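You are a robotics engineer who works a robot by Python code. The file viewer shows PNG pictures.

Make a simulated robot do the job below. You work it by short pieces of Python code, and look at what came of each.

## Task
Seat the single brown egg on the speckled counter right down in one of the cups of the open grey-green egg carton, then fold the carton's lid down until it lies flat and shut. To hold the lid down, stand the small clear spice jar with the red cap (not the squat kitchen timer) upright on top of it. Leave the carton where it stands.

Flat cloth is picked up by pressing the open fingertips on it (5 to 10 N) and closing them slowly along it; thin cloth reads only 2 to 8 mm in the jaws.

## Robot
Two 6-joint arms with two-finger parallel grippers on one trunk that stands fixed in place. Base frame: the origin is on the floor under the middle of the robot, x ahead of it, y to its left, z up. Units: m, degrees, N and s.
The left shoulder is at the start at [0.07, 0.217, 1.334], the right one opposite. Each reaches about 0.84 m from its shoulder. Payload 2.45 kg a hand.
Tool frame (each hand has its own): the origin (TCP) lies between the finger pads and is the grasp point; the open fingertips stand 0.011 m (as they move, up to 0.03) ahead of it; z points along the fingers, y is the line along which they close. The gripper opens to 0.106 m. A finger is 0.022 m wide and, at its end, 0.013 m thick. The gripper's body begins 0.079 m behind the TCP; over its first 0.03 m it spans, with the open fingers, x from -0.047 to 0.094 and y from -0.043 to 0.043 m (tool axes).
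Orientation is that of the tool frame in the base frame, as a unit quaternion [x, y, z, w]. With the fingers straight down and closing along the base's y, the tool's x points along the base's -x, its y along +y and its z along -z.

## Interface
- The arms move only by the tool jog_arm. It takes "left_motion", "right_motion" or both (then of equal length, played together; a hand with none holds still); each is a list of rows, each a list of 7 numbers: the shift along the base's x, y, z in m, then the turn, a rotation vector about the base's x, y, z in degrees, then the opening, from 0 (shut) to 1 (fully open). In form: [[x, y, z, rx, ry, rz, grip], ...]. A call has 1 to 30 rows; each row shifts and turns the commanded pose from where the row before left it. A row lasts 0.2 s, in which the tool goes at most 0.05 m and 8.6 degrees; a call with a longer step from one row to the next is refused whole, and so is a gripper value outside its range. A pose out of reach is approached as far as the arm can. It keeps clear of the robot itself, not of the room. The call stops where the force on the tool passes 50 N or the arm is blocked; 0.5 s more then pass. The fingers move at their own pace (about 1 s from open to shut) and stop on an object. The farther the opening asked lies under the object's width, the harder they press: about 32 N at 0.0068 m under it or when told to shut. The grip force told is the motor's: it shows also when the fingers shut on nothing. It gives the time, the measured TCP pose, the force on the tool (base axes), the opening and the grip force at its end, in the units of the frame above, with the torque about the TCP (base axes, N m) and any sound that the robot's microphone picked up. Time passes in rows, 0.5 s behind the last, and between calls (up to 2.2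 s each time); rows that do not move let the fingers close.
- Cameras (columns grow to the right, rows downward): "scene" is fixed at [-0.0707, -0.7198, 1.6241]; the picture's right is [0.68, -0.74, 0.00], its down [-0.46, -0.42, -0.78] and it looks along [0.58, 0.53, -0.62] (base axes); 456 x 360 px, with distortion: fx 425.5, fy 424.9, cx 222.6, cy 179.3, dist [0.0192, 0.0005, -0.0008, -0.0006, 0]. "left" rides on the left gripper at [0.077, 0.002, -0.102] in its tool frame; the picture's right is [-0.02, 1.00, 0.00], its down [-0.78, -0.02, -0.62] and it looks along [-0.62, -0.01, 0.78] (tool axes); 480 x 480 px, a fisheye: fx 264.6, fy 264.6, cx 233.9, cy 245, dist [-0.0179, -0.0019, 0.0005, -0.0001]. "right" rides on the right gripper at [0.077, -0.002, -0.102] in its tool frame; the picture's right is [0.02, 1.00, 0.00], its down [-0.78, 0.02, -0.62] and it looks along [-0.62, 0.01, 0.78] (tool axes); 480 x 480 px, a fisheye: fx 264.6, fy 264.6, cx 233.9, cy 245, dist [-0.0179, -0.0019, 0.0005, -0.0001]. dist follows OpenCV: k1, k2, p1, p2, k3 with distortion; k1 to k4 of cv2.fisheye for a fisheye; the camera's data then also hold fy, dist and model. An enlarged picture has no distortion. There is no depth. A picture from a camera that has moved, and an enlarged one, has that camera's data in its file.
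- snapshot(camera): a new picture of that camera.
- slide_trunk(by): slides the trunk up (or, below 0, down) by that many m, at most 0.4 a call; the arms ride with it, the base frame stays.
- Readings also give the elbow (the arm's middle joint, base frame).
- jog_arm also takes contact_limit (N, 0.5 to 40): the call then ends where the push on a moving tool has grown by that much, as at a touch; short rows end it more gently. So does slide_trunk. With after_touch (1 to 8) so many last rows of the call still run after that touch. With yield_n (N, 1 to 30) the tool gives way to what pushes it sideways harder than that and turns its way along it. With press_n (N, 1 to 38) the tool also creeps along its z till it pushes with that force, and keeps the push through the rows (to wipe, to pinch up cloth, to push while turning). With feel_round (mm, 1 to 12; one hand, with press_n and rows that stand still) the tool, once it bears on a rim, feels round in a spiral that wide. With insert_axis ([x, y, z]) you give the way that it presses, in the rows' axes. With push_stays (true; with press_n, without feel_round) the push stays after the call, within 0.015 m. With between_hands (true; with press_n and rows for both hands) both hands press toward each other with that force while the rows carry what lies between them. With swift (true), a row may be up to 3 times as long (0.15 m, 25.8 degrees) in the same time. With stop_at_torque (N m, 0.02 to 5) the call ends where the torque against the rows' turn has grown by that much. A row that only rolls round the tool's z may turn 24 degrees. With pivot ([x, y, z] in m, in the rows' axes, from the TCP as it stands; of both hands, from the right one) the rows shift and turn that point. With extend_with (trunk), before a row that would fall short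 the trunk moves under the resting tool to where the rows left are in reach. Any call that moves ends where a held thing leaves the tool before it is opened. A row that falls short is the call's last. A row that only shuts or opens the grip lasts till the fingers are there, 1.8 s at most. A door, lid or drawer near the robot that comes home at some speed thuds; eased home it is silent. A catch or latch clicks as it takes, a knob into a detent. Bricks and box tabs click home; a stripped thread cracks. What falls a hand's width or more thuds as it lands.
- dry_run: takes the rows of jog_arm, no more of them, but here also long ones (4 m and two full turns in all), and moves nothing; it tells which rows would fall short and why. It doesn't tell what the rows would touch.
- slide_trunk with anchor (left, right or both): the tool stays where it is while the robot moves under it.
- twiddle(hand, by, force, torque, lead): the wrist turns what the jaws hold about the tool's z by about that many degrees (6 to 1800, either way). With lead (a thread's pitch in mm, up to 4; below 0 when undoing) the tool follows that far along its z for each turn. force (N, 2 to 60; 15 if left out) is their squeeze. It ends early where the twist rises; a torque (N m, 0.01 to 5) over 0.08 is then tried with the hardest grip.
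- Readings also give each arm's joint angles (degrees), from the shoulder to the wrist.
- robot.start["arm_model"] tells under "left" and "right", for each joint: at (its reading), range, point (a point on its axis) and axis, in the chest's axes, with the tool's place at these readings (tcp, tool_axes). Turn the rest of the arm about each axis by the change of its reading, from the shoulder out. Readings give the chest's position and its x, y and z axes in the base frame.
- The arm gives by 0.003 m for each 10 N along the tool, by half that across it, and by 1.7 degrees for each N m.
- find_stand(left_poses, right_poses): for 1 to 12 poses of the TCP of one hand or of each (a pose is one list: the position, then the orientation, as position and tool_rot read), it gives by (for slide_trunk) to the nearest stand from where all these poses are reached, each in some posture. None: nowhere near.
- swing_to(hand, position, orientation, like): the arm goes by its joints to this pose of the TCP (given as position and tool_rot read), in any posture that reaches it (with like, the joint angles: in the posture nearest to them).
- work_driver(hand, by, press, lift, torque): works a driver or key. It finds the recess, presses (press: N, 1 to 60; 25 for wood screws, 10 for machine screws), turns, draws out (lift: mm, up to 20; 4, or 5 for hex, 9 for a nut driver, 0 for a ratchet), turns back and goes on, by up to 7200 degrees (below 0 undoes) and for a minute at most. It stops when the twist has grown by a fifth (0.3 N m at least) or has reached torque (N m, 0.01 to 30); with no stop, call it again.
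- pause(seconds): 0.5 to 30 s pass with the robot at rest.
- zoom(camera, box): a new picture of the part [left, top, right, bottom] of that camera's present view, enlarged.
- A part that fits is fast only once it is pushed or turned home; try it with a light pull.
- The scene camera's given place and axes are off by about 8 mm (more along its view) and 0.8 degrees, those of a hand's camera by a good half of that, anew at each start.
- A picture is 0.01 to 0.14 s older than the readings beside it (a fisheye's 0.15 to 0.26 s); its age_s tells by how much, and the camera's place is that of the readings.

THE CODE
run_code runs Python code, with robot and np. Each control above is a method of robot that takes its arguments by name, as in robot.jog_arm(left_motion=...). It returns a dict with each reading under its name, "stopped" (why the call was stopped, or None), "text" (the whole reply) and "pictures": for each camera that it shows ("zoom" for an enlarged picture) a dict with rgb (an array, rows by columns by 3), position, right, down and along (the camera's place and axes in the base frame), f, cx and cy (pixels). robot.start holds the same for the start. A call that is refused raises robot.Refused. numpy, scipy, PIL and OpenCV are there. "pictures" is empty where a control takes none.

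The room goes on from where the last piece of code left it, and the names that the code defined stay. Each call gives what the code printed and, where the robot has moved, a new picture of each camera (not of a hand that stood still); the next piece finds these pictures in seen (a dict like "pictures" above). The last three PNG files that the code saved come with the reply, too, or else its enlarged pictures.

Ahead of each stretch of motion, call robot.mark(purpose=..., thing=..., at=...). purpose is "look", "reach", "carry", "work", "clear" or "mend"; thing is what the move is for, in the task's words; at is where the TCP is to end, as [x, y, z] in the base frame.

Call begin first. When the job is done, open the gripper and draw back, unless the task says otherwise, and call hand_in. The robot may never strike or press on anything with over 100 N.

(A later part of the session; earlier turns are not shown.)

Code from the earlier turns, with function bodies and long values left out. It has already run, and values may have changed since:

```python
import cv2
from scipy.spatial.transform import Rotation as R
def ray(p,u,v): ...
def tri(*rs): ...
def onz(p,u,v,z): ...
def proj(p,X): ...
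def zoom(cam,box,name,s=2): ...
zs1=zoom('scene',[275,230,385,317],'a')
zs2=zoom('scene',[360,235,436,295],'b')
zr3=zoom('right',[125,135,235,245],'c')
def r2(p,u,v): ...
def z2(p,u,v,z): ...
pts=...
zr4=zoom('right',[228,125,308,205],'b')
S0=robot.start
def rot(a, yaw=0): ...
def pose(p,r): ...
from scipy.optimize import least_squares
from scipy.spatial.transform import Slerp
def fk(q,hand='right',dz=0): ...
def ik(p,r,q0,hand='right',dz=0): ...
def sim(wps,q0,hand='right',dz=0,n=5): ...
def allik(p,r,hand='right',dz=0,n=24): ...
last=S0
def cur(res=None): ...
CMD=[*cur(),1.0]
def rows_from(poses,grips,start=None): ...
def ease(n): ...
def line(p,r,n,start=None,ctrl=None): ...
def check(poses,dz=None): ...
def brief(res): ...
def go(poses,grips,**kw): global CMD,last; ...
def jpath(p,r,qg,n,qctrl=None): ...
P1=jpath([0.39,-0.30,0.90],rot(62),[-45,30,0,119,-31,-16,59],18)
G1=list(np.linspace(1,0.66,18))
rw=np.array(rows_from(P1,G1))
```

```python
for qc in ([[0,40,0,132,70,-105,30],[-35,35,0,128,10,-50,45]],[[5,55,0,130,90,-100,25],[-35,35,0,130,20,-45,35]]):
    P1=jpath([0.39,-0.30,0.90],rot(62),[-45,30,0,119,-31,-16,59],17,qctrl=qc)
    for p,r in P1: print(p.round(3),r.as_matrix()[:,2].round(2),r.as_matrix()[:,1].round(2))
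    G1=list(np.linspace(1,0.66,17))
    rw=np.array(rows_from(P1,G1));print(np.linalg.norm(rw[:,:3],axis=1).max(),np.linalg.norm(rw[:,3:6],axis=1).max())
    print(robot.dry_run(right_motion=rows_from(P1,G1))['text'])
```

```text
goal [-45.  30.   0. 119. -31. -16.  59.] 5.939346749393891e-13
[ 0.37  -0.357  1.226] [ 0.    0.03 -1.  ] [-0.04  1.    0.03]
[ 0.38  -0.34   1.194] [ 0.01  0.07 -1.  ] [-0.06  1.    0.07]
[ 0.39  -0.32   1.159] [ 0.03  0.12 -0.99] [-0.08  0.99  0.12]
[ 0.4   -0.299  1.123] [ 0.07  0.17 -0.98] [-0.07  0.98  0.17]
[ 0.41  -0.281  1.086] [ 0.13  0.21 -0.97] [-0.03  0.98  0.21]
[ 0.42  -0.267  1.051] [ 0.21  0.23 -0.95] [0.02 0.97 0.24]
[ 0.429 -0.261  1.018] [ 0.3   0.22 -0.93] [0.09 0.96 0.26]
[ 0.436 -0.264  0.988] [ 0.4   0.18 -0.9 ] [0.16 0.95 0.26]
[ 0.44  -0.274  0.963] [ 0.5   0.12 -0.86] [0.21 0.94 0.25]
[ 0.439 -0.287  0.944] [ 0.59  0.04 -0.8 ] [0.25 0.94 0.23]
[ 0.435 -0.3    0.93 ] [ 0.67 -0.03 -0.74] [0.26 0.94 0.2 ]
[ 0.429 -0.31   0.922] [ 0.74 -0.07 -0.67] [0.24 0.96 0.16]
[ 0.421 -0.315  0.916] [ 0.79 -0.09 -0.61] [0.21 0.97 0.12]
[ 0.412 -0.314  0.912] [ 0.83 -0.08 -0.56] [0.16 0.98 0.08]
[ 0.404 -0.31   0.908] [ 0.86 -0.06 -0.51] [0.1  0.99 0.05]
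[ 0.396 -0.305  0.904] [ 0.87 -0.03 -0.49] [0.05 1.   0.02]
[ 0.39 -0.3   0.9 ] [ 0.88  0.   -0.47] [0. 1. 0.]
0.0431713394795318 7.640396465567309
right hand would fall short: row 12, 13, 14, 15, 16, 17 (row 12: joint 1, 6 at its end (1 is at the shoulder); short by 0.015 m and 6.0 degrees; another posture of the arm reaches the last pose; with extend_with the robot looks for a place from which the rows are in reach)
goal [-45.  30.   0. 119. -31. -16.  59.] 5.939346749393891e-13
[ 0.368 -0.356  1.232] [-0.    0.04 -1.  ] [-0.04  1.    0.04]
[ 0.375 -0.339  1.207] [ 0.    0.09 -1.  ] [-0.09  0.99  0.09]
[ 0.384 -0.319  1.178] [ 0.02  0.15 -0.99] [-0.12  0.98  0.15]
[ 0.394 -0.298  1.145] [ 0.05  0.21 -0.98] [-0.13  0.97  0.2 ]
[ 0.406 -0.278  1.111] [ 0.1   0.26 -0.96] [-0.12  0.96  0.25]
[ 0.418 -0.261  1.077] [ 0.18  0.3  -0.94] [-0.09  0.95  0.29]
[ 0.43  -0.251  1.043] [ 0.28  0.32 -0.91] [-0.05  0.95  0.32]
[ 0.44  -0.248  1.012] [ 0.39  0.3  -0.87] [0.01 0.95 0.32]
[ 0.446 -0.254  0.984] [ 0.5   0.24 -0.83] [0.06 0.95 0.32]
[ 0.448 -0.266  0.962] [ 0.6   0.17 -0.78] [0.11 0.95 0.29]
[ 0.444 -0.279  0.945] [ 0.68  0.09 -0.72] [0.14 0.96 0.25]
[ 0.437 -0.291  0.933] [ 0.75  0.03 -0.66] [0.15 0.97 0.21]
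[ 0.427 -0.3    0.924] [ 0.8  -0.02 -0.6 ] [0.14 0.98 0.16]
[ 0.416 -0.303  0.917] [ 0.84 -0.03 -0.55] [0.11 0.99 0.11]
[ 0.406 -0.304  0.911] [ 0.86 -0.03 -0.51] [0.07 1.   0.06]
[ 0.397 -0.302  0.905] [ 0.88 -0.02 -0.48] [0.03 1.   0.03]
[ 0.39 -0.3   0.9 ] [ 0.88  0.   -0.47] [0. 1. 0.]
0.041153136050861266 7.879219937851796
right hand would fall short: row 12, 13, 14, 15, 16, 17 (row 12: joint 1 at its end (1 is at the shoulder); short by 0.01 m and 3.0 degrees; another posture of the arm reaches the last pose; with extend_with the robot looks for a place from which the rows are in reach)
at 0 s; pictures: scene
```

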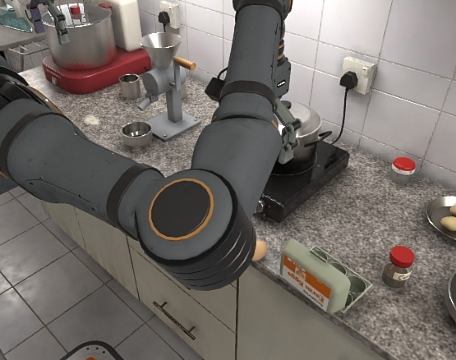

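```python
for p,r in (([0.41,-0.27,1.02],rot(22)),([0.41,-0.28,1.0],rot(25)),([0.40,-0.27,0.99],rot(30))):
    P=jpath(p,r,[-20,45,0,130,30,-60,45],8)
    for a,b in P: print(a.round(3),b.as_matrix()[:,2].round(2),b.as_matrix()[:,1].round(2))
```

```text
goal [-10.  39.   0. 136.  32. -96.  27.] 2.767524621965344e-13
[ 0.375 -0.364  1.226] [ 0.03 -0.01 -1.  ] [-0.02  1.   -0.01]
[ 0.39  -0.355  1.19 ] [ 0.06 -0.01 -1.  ] [-0.05  1.   -0.02]
[ 0.404 -0.34   1.149] [ 0.12 -0.01 -0.99] [-0.07  1.   -0.02]
[ 0.413 -0.322  1.11 ] [ 0.18  0.   -0.98] [-0.08  1.   -0.01]
[ 0.417 -0.303  1.075] [ 0.24  0.01 -0.97] [-0.08  1.   -0.01]
[ 0.417 -0.288  1.049] [ 0.3   0.01 -0.95] [-0.06  1.   -0.  ]
[ 0.414 -0.276  1.031] [ 0.34  0.01 -0.94] [-0.03  1.   -0.  ]
[ 0.41 -0.27  1.02] [ 0.37  0.   -0.93] [0. 1. 0.]
goal [-17.  46.   0. 135.  33. -84.  31.] 3.2858186275567476e-13
[ 0.376 -0.365  1.224] [ 0.03 -0.01 -1.  ] [-0.01  1.   -0.01]
[ 0.393 -0.356  1.186] [ 0.07 -0.01 -1.  ] [-0.03  1.   -0.01]
[ 0.408 -0.343  1.142] [ 0.13 -0.01 -0.99] [-0.04  1.   -0.01]
[ 0.417 -0.327  1.099] [ 0.2   0.   -0.98] [-0.05  1.   -0.01]
[ 0.421 -0.31   1.062] [ 0.27  0.01 -0.96] [-0.05  1.   -0.  ]
[ 0.419 -0.296  1.032] [ 0.33  0.01 -0.94] [-0.04  1.    0.  ]
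[ 0.415 -0.286  1.012] [ 0.39  0.01 -0.92] [-0.02  1.    0.  ]
[ 0.41 -0.28  1.  ] [ 0.42  0.   -0.91] [0. 1. 0.]
goal [-24.  45.   0. 138.  25. -77.  33.] 2.4106780592253997e-13
[ 0.378 -0.364  1.221] [ 0.03 -0.01 -1.  ] [-0.01  1.   -0.01]
[ 0.396 -0.354  1.178] [ 0.09 -0.02 -1.  ] [-0.02  1.   -0.02]
[ 0.41  -0.338  1.13 ] [ 0.15 -0.01 -0.99] [-0.04  1.   -0.02]
[ 0.418 -0.32   1.083] [ 0.23 -0.   -0.97] [-0.05  1.   -0.01]
[ 0.419 -0.301  1.045] [ 0.32  0.01 -0.95] [-0.05  1.   -0.  ]
[ 0.414 -0.286  1.017] [ 0.39  0.02 -0.92] [-0.03  1.    0.  ]
[ 0.407 -0.275  0.999] [ 0.46  0.01 -0.89] [-0.02  1.    0.  ]
[ 0.4  -0.27  0.99] [ 0.5   0.   -0.87] [0. 1. 0.]
at 0 s; pictures: none, as the robot has not moved
```

```python
robot.mark(purpose='reach',thing='brown egg',at=[0.455,-0.298,0.868])
p,r=np.array([0.41,-0.28,1.0]),rot(25)
last=robot.swing_to(hand='right',position=p.tolist(),orientation=r.as_quat().tolist(),like=[-17,46,0,135,33,-84,31])
print(last['text']);CMD=[p,r,1.0]
```

```text
t: 2.8
left_position: [0.4012, 0.3367, 1.2388]
left_tool_rot: [0.001, 1.0, 0.0, -0.001]
left_wrist_force: [-0.7, -0.1, -0.6]
left_wrist_torque: [0.0, -0.04, 0.01]
left_gripper_width: 0.106
left_gripper_force: 0.1
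left_joint angles: [-0.3, 136.4, 0.0, 117.7, 132.8, -70.1, 19.9]
left_elbow: [0.1001, 0.4209, 1.5466]
right_position: [0.4099, -0.2795, 1.0]
right_tool_rot: [0.002, 0.977, 0.0, 0.215]
right_wrist_force: [0.9, -0.3, -0.4]
right_wrist_torque: [0.03, 0.01, 0.02]
right_gripper_width: 0.1059
right_gripper_force: 0.1
right_joint angles: [-16.7, 47.4, 0.0, 136.0, 33.5, -84.4, 32.3]
right_elbow: [0.038, -0.4349, 1.1321]
trunk travel left (down, up): [-0.806, 0.134]
chest position: [0.003, -0.0006, 1.332]
chest axes: [[1.0, 0.0, -0.0018], [0.0, 1.0, 0.0], [0.0018, 0.0, 1.0]]
at 3 s; pictures: scene, right
```

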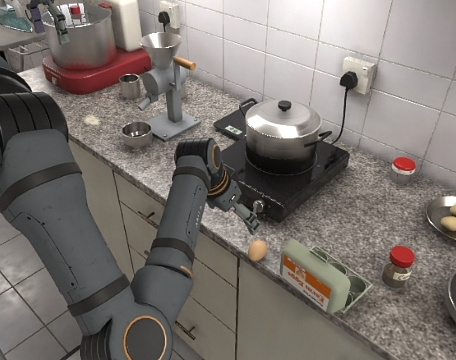

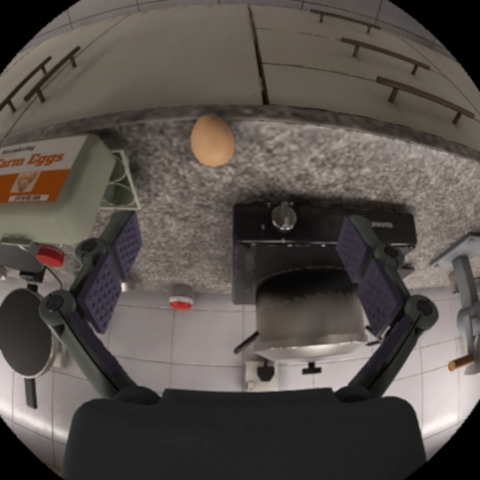

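```python
V1=seen['right'];L1=last
e1=zoom('right',[172,100,252,180],'a')
es=zoom('scene',[220,205,296,265],'b')
c1=zoom('right',[0,120,150,270],'c')
```

```text
at 3 s; pictures: a.png, b.png, c.png
```

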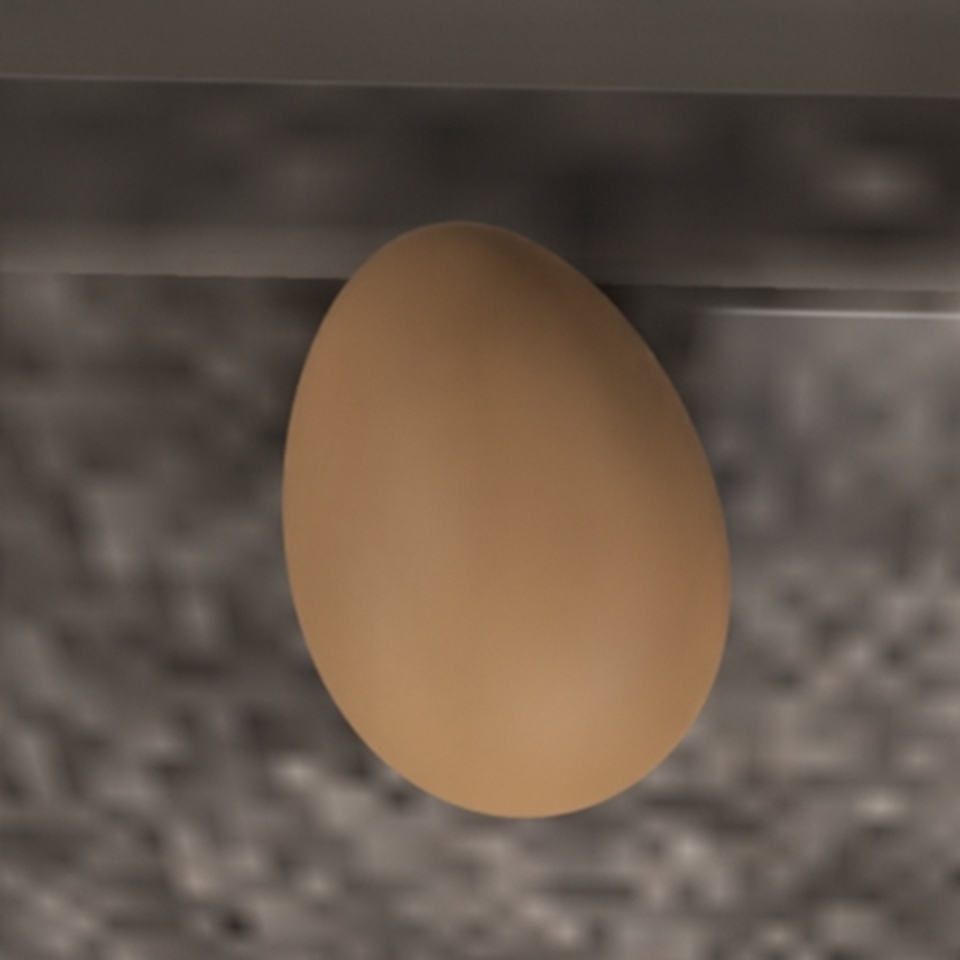

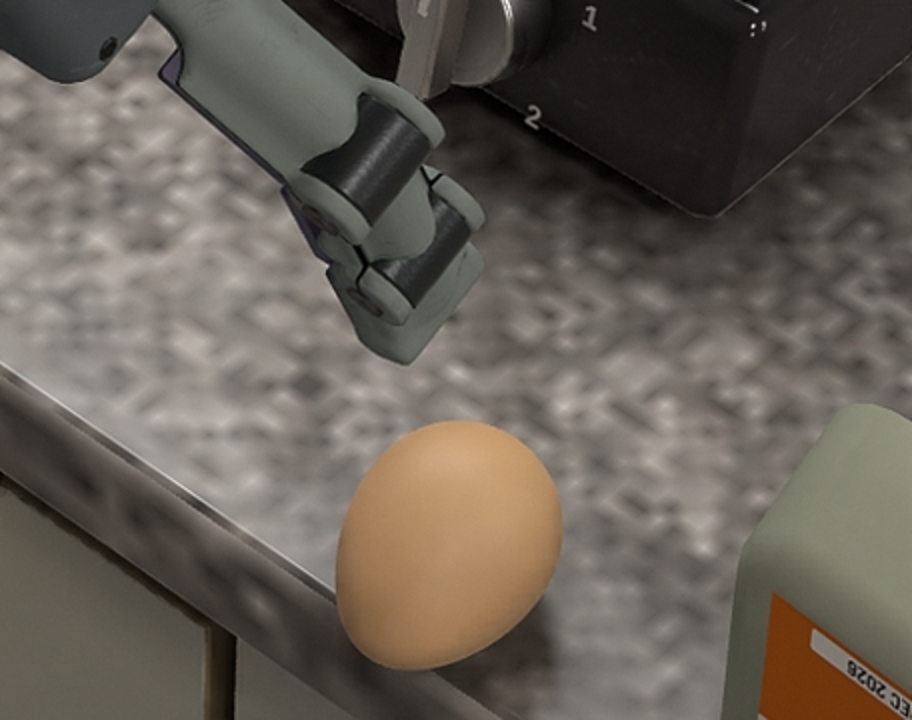

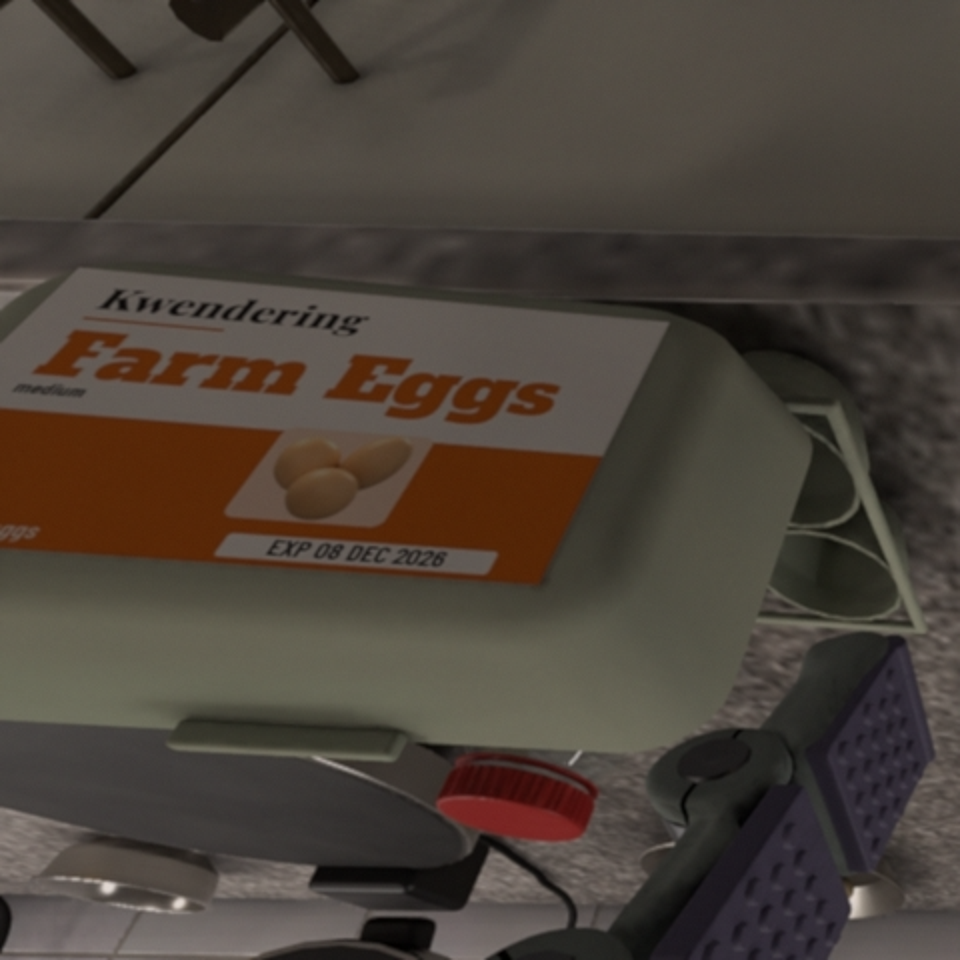

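```python
def h(u,v): return ((u-.5)/2,(v-.5)/2)
OBS={}
def add(name,cam,p,uv): OBS.setdefault(name,[]).append((cam,p,uv))
for k,(a,b) in pts.items(): add(k,'s',zs1,h(*a));add(k,'r',zr3,h(*b))
for k,uv in {'far+y':(920,627),'lab top+y':(543,584),'lab bot+y':(669,323),'lab bot-y':(78,267),'tab+y':(398,746),'tab-y':(175,734),'near+y':(835,406)}.items(): add(k,'r',c1,h(*uv))
add('near+y','r',zr3,h(868,318))
add('cap','s',zs2,h(515,228));add('cap','r',c1,h(513,817))
add('pic1','s',zs1,h(178,296));add('pic1','r',zr3,h(620,250));add('pic1','r',c1,h(382,528))
def corr(p,d):
    M=np.array([p['right'],p['down'],p['along']]).T
    M2=M@R.from_rotvec(d[3:]).as_matrix()
    q=dict(p);q['position']=np.array(p['position'])+M@d[:3];q['right'],q['down'],q['along']=M2.T
    return q
def eggcontour(p,n=40):
    im=p['rgb'].astype(float);s=(im[...,0]-im[...,2])/(im.sum(2)+30)
    s=cv2.resize(s,None,fx=2,fy=2,interpolation=cv2.INTER_CUBIC)
    m=(s>0.10).astype(np.uint8)
    cs,_=cv2.findContours(m,cv2.RETR_EXTERNAL,cv2.CHAIN_APPROX_NONE)
    c=max(cs,key=cv2.contourArea)[:,0].astype(float)
    return (c[np.linspace(0,len(c)-1,n,endpoint=False).astype(int)]-.5)/2
EG=[('r',zr4,eggcontour(zr4)),('r',e1,eggcontour(e1)),('s',es,eggcontour(es))]
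for c,p,ct in EG: print(ct.min(0)*2,ct.max(0)*2)
tt=np.linspace(0,np.pi,41);ph=np.linspace(0,2*np.pi,48,endpoint=False)
def eggpts(e):
    c=e[:3];yaw,pit,a,b,k=e[3:]
    x=a*np.cos(tt);rr=b*np.sin(tt)*(1+k*np.cos(tt))
    P=np.stack([np.repeat(x,len(ph)),np.outer(rr,np.cos(ph)).ravel(),np.outer(rr,np.sin(ph)).ravel()],1)
    return R.from_euler('ZY',[yaw,-pit]).apply(P)+c
def pin(p,X):
    X=np.atleast_2d(X)-p['position'];z=X@p['along']
    return np.stack([X@p['right']/z*p['f']+p['cx'],X@p['down']/z*p['f']+p['cy']],1)
an=np.linspace(0,2*np.pi,24,endpoint=False);DIR=np.stack([np.cos(an),np.sin(an)])
EG=[(c,p,eggcontour(p,400)) for c,p,_ in EG]
SIG={'r':np.r_[[.003]*3,np.radians([.35]*3)],'s':np.r_[.006,.006,.01,np.radians([.7]*3)]}
def bundle(extra=None):
    names=list(OBS);x0=[np.zeros(12),[0.47,-0.298,0.86,0,0,0.029,0.0215,0.1]]+[tri(*[ray(p,*uv) for c,p,uv in OBS[n]])[0] for n in names]
    def f(x):
        D={'r':x[:6],'s':x[6:12]};out=[D[k]/SIG[k] for k in D]
        for i,n in enumerate(names):
            for c,p,uv in OBS[n]: out.append((proj(corr(p,D[c]),x[20+3*i:23+3*i])[0]-uv)/p['f']/(0.0015 if c=='r' else 0.0007))
        E=eggpts(x[12:20])
        for c,p,ct in EG: out.append(((pin(corr(p,D[c]),E)@DIR).max(0)-(ct@DIR).max(0))/p['f']/(0.002 if c=='r' else 0.001))
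        if extra: out+=extra(D)
        return np.concatenate(out)
    s=least_squares(f,np.concatenate(x0),x_scale=0.01)
    sd=np.sqrt(np.diag(np.linalg.inv(s.jac.T@s.jac)));x=s.x
    print('cost',s.cost,len(s.fun))
    for k,o in (('r',0),('s',6)): print(k,(x[o:o+3]*1000).round(1),np.degrees(x[o+3:o+6]).round(2),(sd[o:o+3]*1000).round(1))
    print('egg',x[12:15].round(4),np.degrees(x[15:17]).round(1),x[17:20].round(4),sd[12:15].round(4))
    PT={n:x[20+3*i:23+3*i] for i,n in enumerate(names)}
    for n in PT: print(n,PT[n].round(4))
    return {'r':x[:6],'s':x[6:12]},x[12:20],PT
D,EGG,PT=bundle()
f1=zoom('right',[70,195,170,295],'a');f2=zoom('right',[315,195,415,295],'b')
p,r=cur()
for sy,f_ in ((-1,f1),(1,f2)):
    print(sy,[ (pin(f_,p+r.apply([sx*.011,sy*.053,.011]))*2+.5).round(0) for sx in (1,-1)])
```

```text
[344.5 361.5] [574.5 669.5]
[280.5 220.5] [729.5 817.5]
[335.5 420.5] [561.5 669.5]
cost 13.906873527612987 142
r [-0.6  3.4  1.9] [ 0.28 -0.13 -0.2 ] [2.8 2.3 2.4]
s [-7.7  7.3 -2.7] [ 0.18 -0.83 -0.04] [3.9 4.  5. ]
egg [ 0.4684 -0.3022  0.8659] [10.2  7.6] [0.0274 0.0207 0.1357] [0.0026 0.0029 0.0021]
far-y [ 0.5538 -0.5495  0.877 ]
far+y [ 0.5654 -0.3993  0.8782]
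lab top+y [ 0.4252 -0.4053  0.9682]
lab top-y [ 0.4156 -0.5201  0.9671]
lab bot-y [ 0.4162 -0.5204  0.8973]
lab bot+y [ 0.4262 -0.4058  0.8969]
tab+y [ 0.4532 -0.446   0.9872]
tab-y [ 0.4497 -0.4855  0.9873]
near+y [ 0.4644 -0.3899  0.878 ]
cap [ 0.6238 -0.5709  0.9328]
pic1 [ 0.4227 -0.4359  0.9585]
-1 [array([[638., 168.]]), array([[709., 437.]])]
1 [array([[170., 219.]]), array([[ 92., 464.]])]
at 3 s; pictures: a.png, b.png
```

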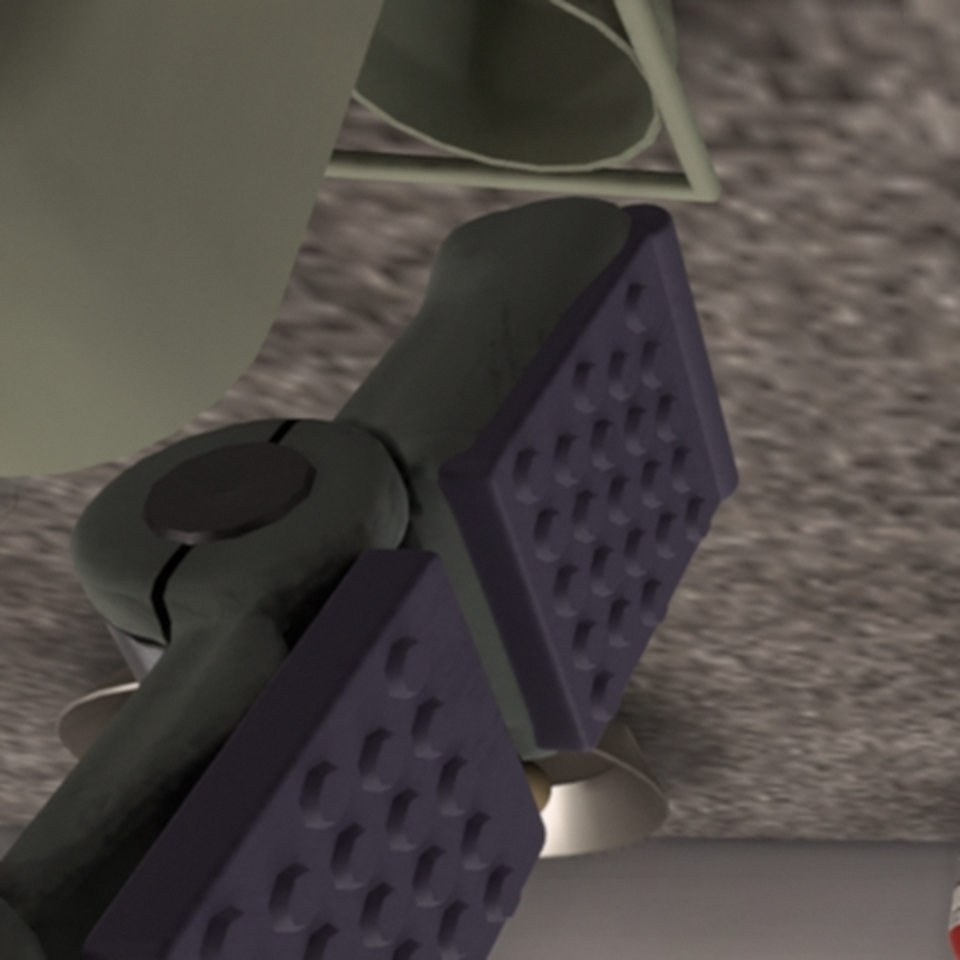

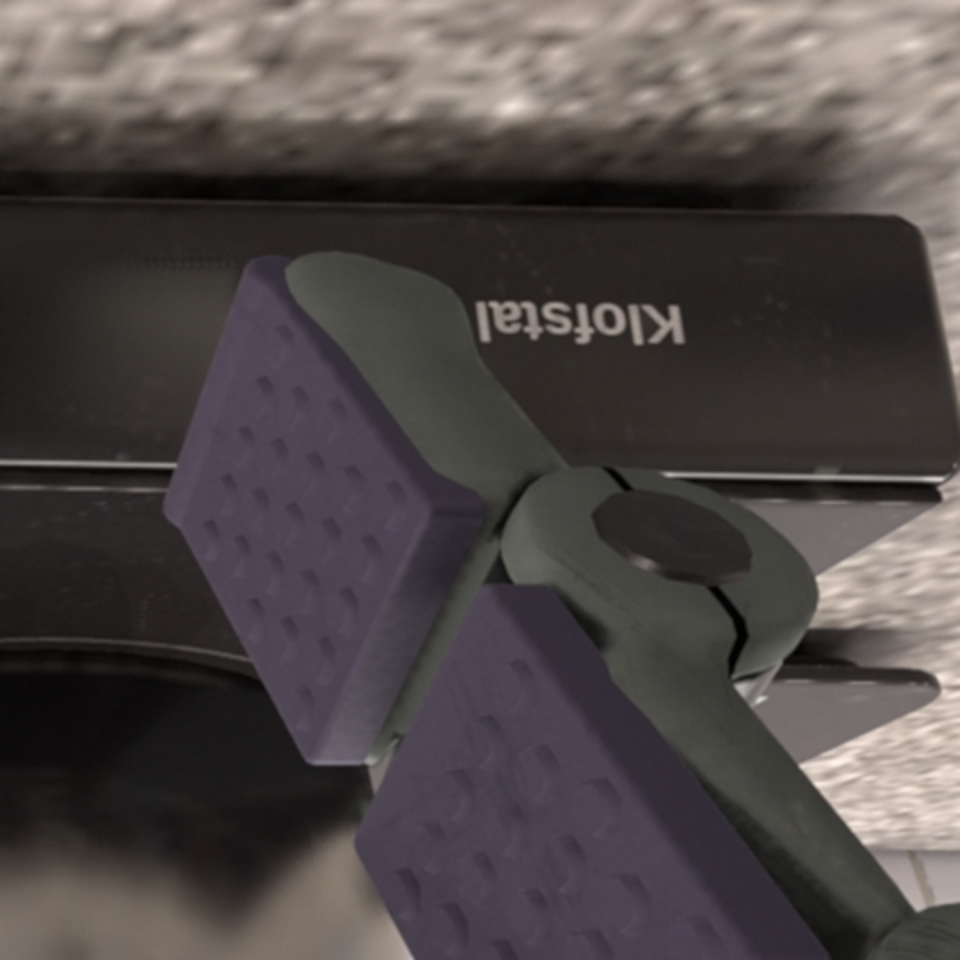

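```python
pT,rT=cur(L1)
def totool(pic,uv,y,D_=None,pose_=None):
    p,r=pose_ or cur()
    o,d=ray(corr(pic,D['r'] if D_ is None else D_),*uv);o=r.inv().apply(o-p);d=r.inv().apply(d)
    return (o+d*(y-o[1])/d[1]).round(4)
for pic,sy,l in ((f1,-1,[(670,208),(740,487),(490,480),(590,750)]),(f2,1,[(248,260),(163,512),(432,505),(312,763)])):
    print([totool(pic,h(*uv),sy*.053) for uv in l])
FO=[(f1,(.011,-.053,.011),(670,208)),(f1,(-.011,-.053,.011),(740,487)),(f2,(.011,.053,.011),(248,260)),(f2,(-.011,.053,.011),(163,512))]
def extra(D): return [(pin(corr(p,D['r']),pT+rT.apply(X))[0]-h(*uv))/p['f']/0.008 for p,X,uv in FO]
D,EGG,PT=bundle(extra)
for pic,sy,l in ((f1,-1,[(670,208),(740,487),(490,480),(590,750)]),(f2,1,[(248,260),(163,512),(432,505),(312,763)])):
    print([totool(pic,h(*uv),sy*.053) for uv in l])
```

```text
[array([ 0.0039, -0.053 ,  0.0117]), array([-0.0198, -0.053 ,  0.0116]), array([ 0.0049, -0.053 , -0.0189]), array([-0.0166, -0.053 , -0.0184])]
[array([0.0109, 0.053 , 0.0003]), array([-0.01  ,  0.053 , -0.0002]), array([ 0.0121,  0.053 , -0.0267]), array([-0.0078,  0.053 , -0.0267])]
cost 19.857612998400725 150
r [-3.1 -3.2  3. ] [-0.1  -0.21 -0.15] [0.6 0.7 1.1]
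s [-10.   15.5  -5.6] [ 0.35 -0.62 -0.09] [3.5 3.2 3.5]
egg [ 0.468  -0.305   0.8602] [10.   7.6] [0.0276 0.0208 0.1362] [0.0014 0.0007 0.0011]
far-y [ 0.5536 -0.5537  0.8714]
far+y [ 0.5654 -0.4027  0.8729]
lab top+y [ 0.4241 -0.4084  0.9624]
lab top-y [ 0.4141 -0.5237  0.9615]
lab bot-y [ 0.4154 -0.524   0.891 ]
lab bot+y [ 0.4255 -0.4089  0.8909]
tab+y [ 0.4519 -0.4494  0.9816]
tab-y [ 0.4484 -0.4891  0.9816]
near+y [ 0.464  -0.393   0.8722]
cap [ 0.6235 -0.5752  0.9279]
pic1 [ 0.4216 -0.4391  0.9527]
[array([ 0.0114, -0.053 ,  0.01  ]), array([-0.0109, -0.053 ,  0.0096]), array([ 0.0125, -0.053 , -0.0189]), array([-0.0077, -0.053 , -0.0186])]
[array([0.0115, 0.053 , 0.0099]), array([-0.0105,  0.053 ,  0.0093]), array([ 0.0129,  0.053 , -0.0184]), array([-0.008 ,  0.053 , -0.0186])]
at 3 s; pictures: none, as the robot has not moved
```

```python
def eggwide(e): return e[:3]+R.from_euler('ZY',[e[3],-e[4]]).apply([0.0036,0,0])
W=eggwide(EGG);print(W)
for a in (60,64):
    rg=rot(a,10);zt=rg.as_matrix()[:,2]
    pre=W-zt*0.055
    P2=line(pre,rg,9,ctrl=[pre-zt*0.02+[0,0,0.01]]);G2=list(np.linspace(0.95,0.54,9))
    P3=line(W-zt*0.018,rg,3,start=[pre,rg])
    check(P2+P3)
    print(robot.dry_run(right_motion=rows_from(P2+P3,G2+[.54]*3))['text'])
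```

```text
[ 0.47155848 -0.30440586  0.86065888]
[ 0.41  -0.285  0.987] [-21.  52.   0. 135.  33. -76.  34.] 0.0
[ 0.41  -0.291  0.97 ] [-27.  56.   0. 134.  30. -65.  37.] 0.0
[ 0.41  -0.298  0.952] [-33.  58.   0. 131.  25. -54.  40.] 0.0
[ 0.412 -0.304  0.934] [-37.  56.   0. 128.  19. -45.  40.] 0.0
[ 0.414 -0.308  0.919] [-39.  52.   0. 125.  14. -36.  38.] 0.0
[ 0.416 -0.311  0.906] [-39.  48.   0. 121.  11. -28.  34.] 0.0
[ 0.419 -0.313  0.897] [-39.  44.   0. 117.   9. -21.  31.] 0.0
[ 0.422 -0.313  0.891] [-39.  41.   0. 114.   9. -15.  27.] 0.0
[ 0.425 -0.313  0.888] [-38.  39.   0. 112.  11. -11.  22.] 0.0
[ 0.434 -0.311  0.883] [-35.  36.   0. 110.  21. -11.  10.] 0.0
[ 0.447 -0.309  0.875] [-32.  33.   0. 107.  31. -13.  -3.] 0.0
[ 0.456 -0.307  0.87 ] [-29.  30.   0. 105.  36. -14.  -9.] 0.0
every row is in reach
[ 0.409 -0.285  0.986] [-22.  52.   0. 135.  32. -75.  35.] 0.0
[ 0.409 -0.291  0.969] [-28.  57.   0. 134.  29. -63.  39.] 0.0
[ 0.409 -0.298  0.95 ] [-34.  59.   0. 131.  23. -52.  41.] 0.0
[ 0.41  -0.304  0.931] [-38.  56.   0. 128.  16. -42.  41.] 0.0
[ 0.412 -0.308  0.915] [-40.  51.   0. 124.  10. -33.  39.] 0.0
[ 0.414 -0.311  0.903] [-40.  46.   0. 119.   6. -23.  36.] 0.0
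[ 0.417 -0.313  0.894] [-40.  42.   0. 115.   4. -15.  34.] 0.0
[ 0.42  -0.313  0.888] [-39.  38.   0. 112.   3.  -9.  30.] 0.0
[ 0.423 -0.313  0.885] [-38.  36.   0. 109.   5.  -4.  26.] 0.0
[ 0.433 -0.311  0.88 ] [-36.  34.   0. 107.  28.  -5.   1.] 0.0
[ 0.446 -0.309  0.873] [-32.  31.   0. 104.  44.  -7. -18.] 0.0
[ 0.456 -0.307  0.869] [-30.  29.   0. 102.  51.  -8. -26.] 0.0
every row is in reach
at 3 s; pictures: scene
```

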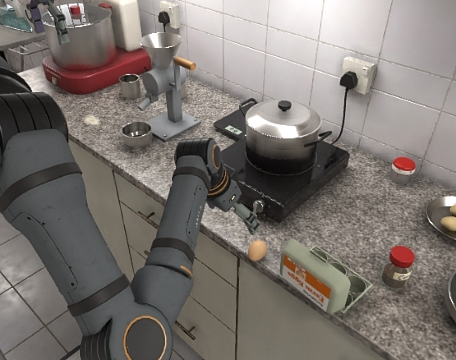

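```python
rg=rot(62,10);zt=rg.as_matrix()[:,2]
pre=W-zt*0.052
P2=line(pre,rg,9,ctrl=[pre-zt*0.02+[0,0.012,0.01]]);G2=[.82,.66,.56]+[.52]*6
go(P2,G2);L2=last
e2=zoom('right',[180,130,300,250],'a')
f3=zoom('right',[140,170,340,370],'b')
es2=zoom('scene',[210,215,300,286],'c')
```

```text
t: 5.0
right_position: [0.4262, -0.314, 0.8867]
right_tool_rot: [-0.074, 0.854, 0.044, 0.512]
right_wrist_force: [-0.2, -0.1, 0.0]
right_wrist_torque: [0.03, 0.02, -0.01]
right_gripper_width: 0.0547
right_gripper_force: 0.0
right_joint angles: [-38.1, 37.8, 0.0, 110.5, 9.1, -7.6, 23.4]
right_elbow: [-0.0541, -0.3988, 1.1283]
right joints allow a turn about the tool's z of: [150.0, -190.0]
trunk travel left (down, up): [-0.806, 0.134]
chest position: [0.0025, -0.0006, 1.332]
chest axes: [[1.0, 0.0, -0.0015], [0.0, 1.0, 0.0], [0.0015, 0.0, 1.0]]
at 5 s; pictures: scene, right, a.png, b.png, c.png
```

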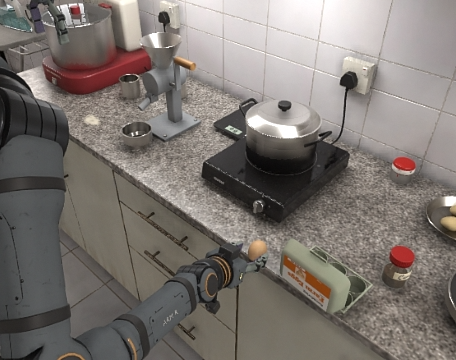

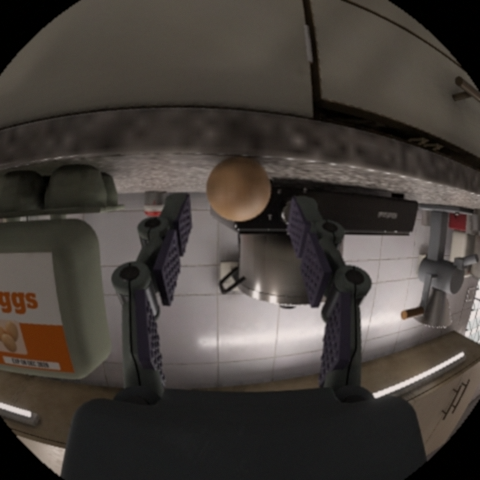

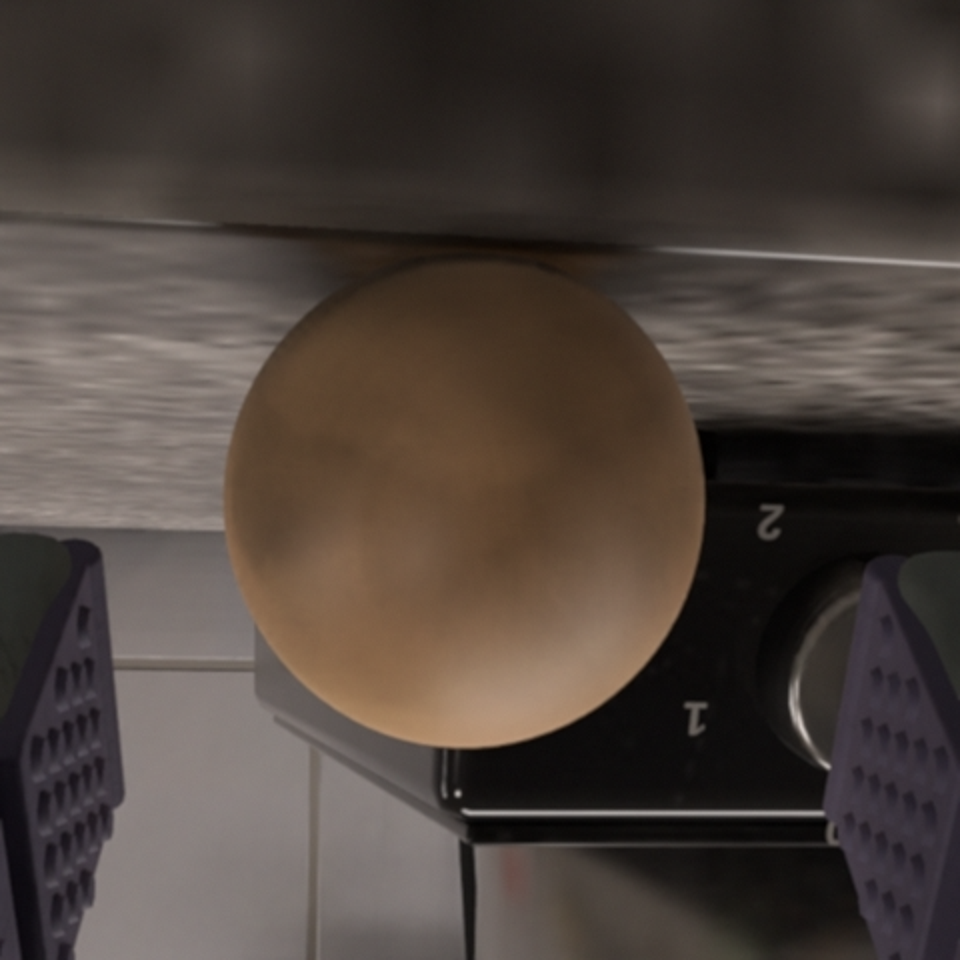

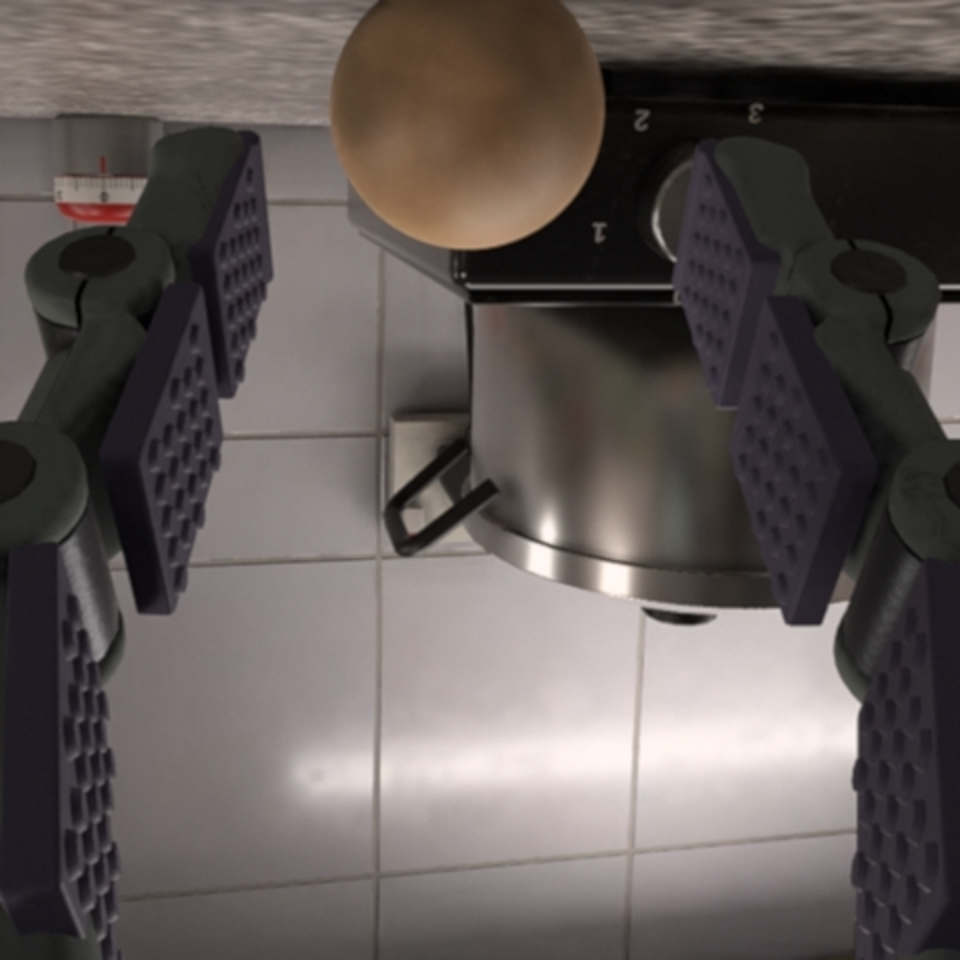

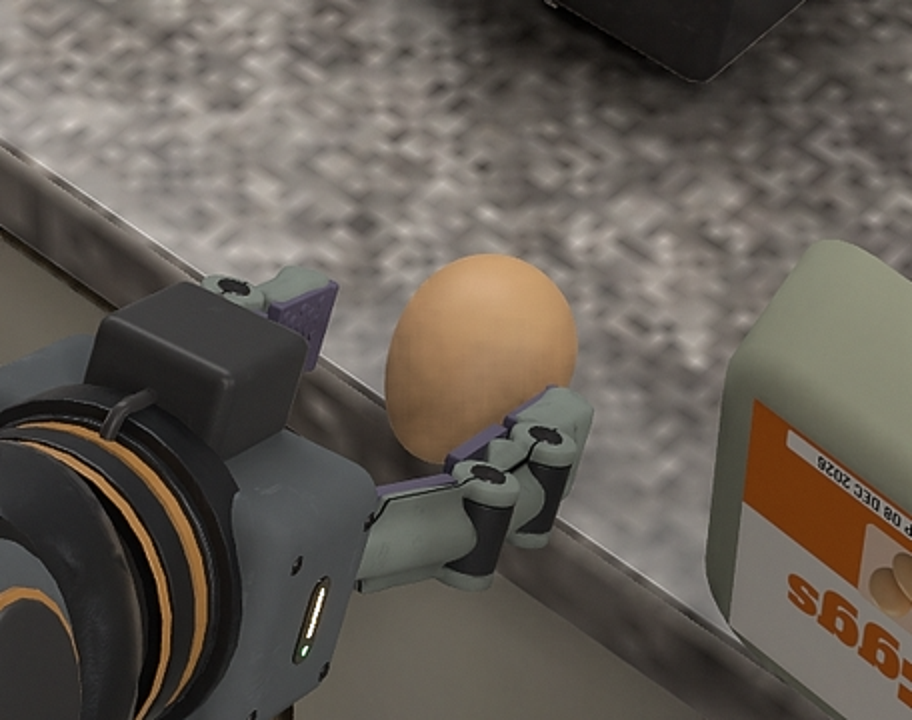

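```python
th=np.linspace(0,2*np.pi,200)
EG.append(('r',e2,np.stack([(464.5+241*np.cos(th)-.5)/2,(502.5+246*np.sin(th)-.5)/2],1)))
D,EGG,PT=bundle(extra)
w=last['right_gripper_width']/2
print([totool(e2,h(*uv),-w) for uv in [(102,543),(125,803)]],[totool(e2,h(*uv),w) for uv in [(868,558),(824,812)]])
W=eggwide(EGG);p,r=cur();print('egg in tool',r.inv().apply(W-p))
print('scene check',pin(corr(es2,D['s']),p+r.apply([[-.011,w,.027],[-.011,-w,.027]]))*2+.5)
c2=zoom('right',[0,140,130,270],'a');c3=zoom('right',[0,230,160,390],'b')
```

```text
cost 32.12172299697854 174
r [-2.8 -3.5  3.4] [-0.39 -0.24 -0.72] [0.6 0.6 1. ]
s [-10.5  14.1  -5.5] [ 0.24 -0.56 -0.7 ] [3.3 3.1 3.5]
egg [ 0.4705 -0.3062  0.8594] [10.1  5.3] [0.0282 0.0205 0.1551] [0.0007 0.0006 0.0005]
far-y [ 0.5576 -0.5546  0.8731]
far+y [ 0.5681 -0.4034  0.8741]
lab top+y [ 0.4263 -0.4094  0.963 ]
lab top-y [ 0.4171 -0.5248  0.9628]
lab bot-y [ 0.418  -0.5257  0.8928]
lab bot+y [ 0.428  -0.4105  0.8912]
tab+y [ 0.4541 -0.4501  0.983 ]
tab-y [ 0.4507 -0.4899  0.9835]
near+y [ 0.4667 -0.3944  0.8724]
cap [ 0.6264 -0.5755  0.9314]
pic1 [ 0.4238 -0.4403  0.9536]
[array([ 0.0093, -0.0274,  0.0319]), array([-0.0145, -0.0274,  0.0321])] [array([0.0148, 0.0273, 0.0226]), array([-0.0059,  0.0273,  0.0214])]
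egg in tool [0.00088038 0.00014761 0.05551215]
scene check [[343.35746731 286.17349934]
 [550.26149888 385.35502366]]
at 5 s; pictures: a.png, b.png
```

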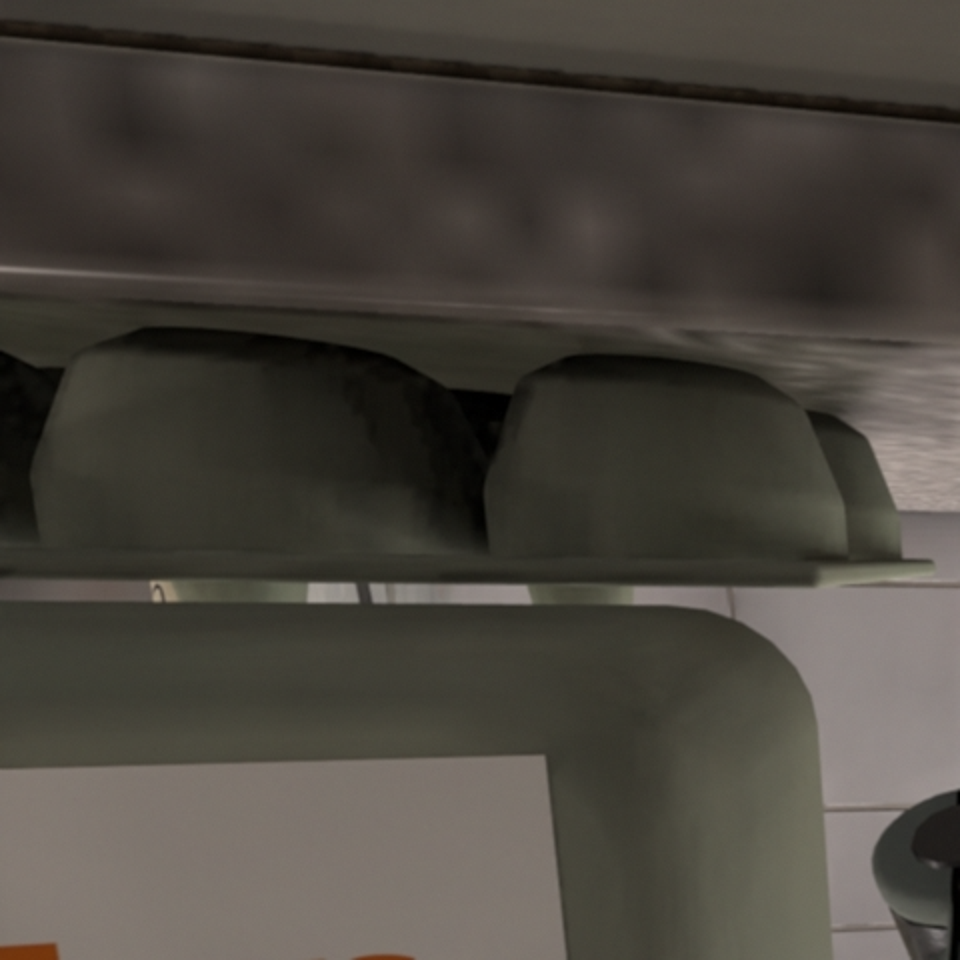

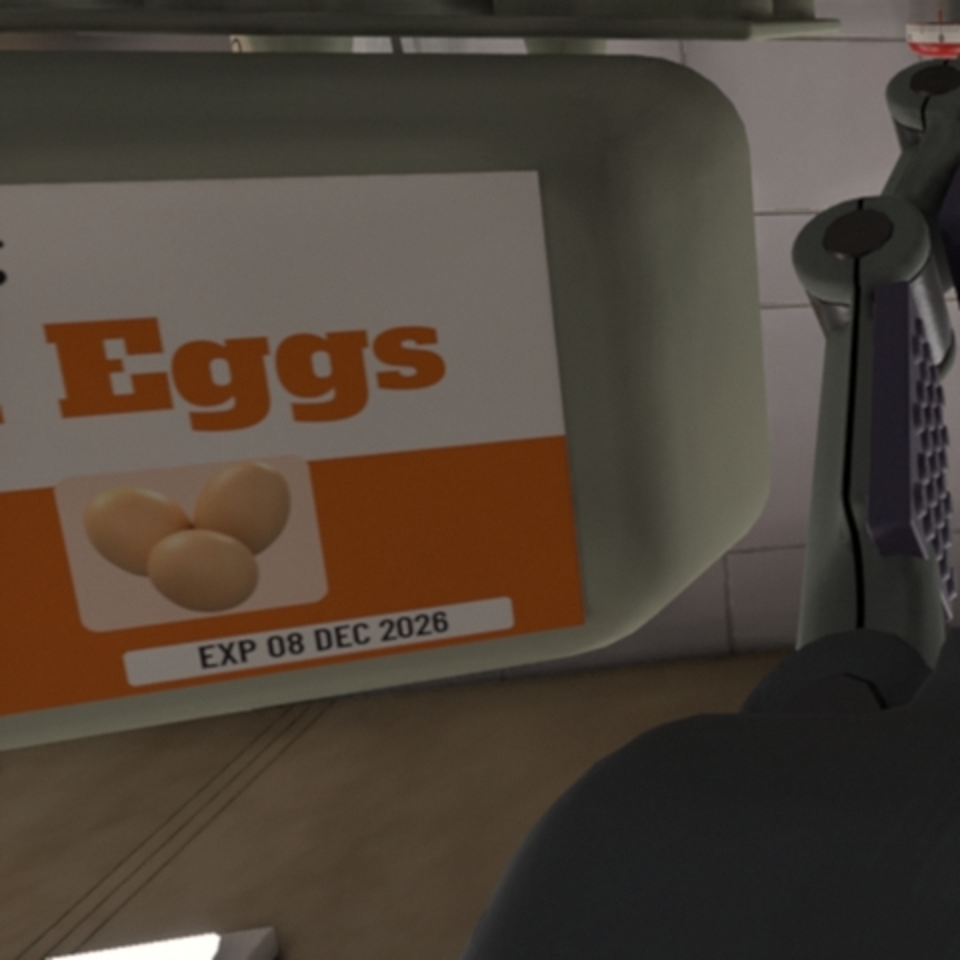

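```python
add('lab bot+y','r',c2,h(546,755));add('far+y','r',c2,h(928,568));add('near+y','r',c2,h(820,576));add('lab top+y','r',c3,h(584,624))
p2,r2_=cur(L2)
FO2=[(e2,(.011,-w,.027),(102,543)),(e2,(-.011,-w,.027),(125,803)),(e2,(.011,w,.027),(868,558)),(e2,(-.011,w,.027),(824,812))]
def extra(D): return [(pin(corr(p,D['r']),pT+rT.apply(X))[0]-h(*uv))/p['f']/0.008 for p,X,uv in FO]+[(pin(corr(p,D['r']),p2+r2_.apply(X))[0]-h(*uv))/p['f']/0.008 for p,X,uv in FO2]
D,EGG,PT=bundle(extra)
W=eggwide(EGG);p,r=cur();print(W,'egg in tool',r.inv().apply(W-p))
print([totool(e2,h(*uv),-w) for uv in [(102,543),(125,803)]],[totool(e2,h(*uv),w) for uv in [(868,558),(824,812)]])
print('scene check',pin(corr(es2,D['s']),p+r.apply([[-.011,w,.027],[-.011,-w,.027]]))*2+.5)
```

```text
cost 53.38809375756148 190
r [-3.5 -3.   3.6] [-0.38 -0.14 -0.79] [0.4 0.4 0.8]
s [-8.2 15.2 -2.4] [ 0.29 -0.67 -0.84] [2.9 2.9 3.3]
egg [ 0.4707 -0.3066  0.8599] [10.1  4.9] [0.0282 0.0205 0.1569] [0.0005 0.0004 0.0003]
far-y [ 0.5576 -0.5539  0.8744]
far+y [ 0.5675 -0.4029  0.8757]
lab top+y [ 0.4263 -0.41    0.9637]
lab top-y [ 0.4176 -0.5247  0.9636]
lab bot-y [ 0.4185 -0.5256  0.8936]
lab bot+y [ 0.4287 -0.4104  0.8914]
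tab+y [ 0.4545 -0.4502  0.9835]
tab-y [ 0.4511 -0.4898  0.984 ]
near+y [ 0.467  -0.3938  0.8731]
cap [ 0.6262 -0.5745  0.9323]
pic1 [ 0.4243 -0.4405  0.9542]
[ 0.47423886 -0.30594721  0.86023512] egg in tool [ 0.00038887 -0.00029566  0.05543221]
[array([ 0.0103, -0.0274,  0.029 ]), array([-0.0132, -0.0274,  0.0294])] [array([0.0133, 0.0274, 0.0245]), array([-0.0077,  0.0274,  0.0232])]
scene check [[341.1171993  286.82947073]
 [548.27990298 386.86633385]]
at 5 s; pictures: none, as the robot has not moved
```

```python
pg=W-zt*0.021
robot.mark(purpose='reach',thing='brown egg',at=pg.tolist())
P3=line(pg,rg,4)+[(pg,rg)]*3
go(P3,[.52,.52,.52,.50,.43,.37,.37]);L3=last
e3=zoom('right',[180,140,300,260],'a')
es3=zoom('scene',[220,215,300,278],'b')
```

```text
t: 7.2
right_position: [0.4564, -0.3091, 0.8712]
right_tool_rot: [-0.076, 0.853, 0.043, 0.514]
right_wrist_force: [-0.4, -0.3, 0.9]
right_mean force: [0.3, -0.18, 0.21]
right_wrist_torque: [0.03, 0.0, 0.0]
right_gripper_width: 0.0399
right_gripper_force: 2.8
right_joint angles: [-30.1, 30.5, 0.0, 104.2, 38.5, -10.5, -12.3]
right_elbow: [-0.0301, -0.3666, 1.0965]
right joints allow a turn about the tool's z of: [190.0, -160.0]
trunk travel left (down, up): [-0.806, 0.134]
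chest position: [0.0027, -0.0004, 1.332]
chest axes: [[1.0, 0.0, -0.0016], [0.0, 1.0, -0.0001], [0.0016, 0.0001, 1.0]]
at 7 s; pictures: scene, right, a.png, b.png
```

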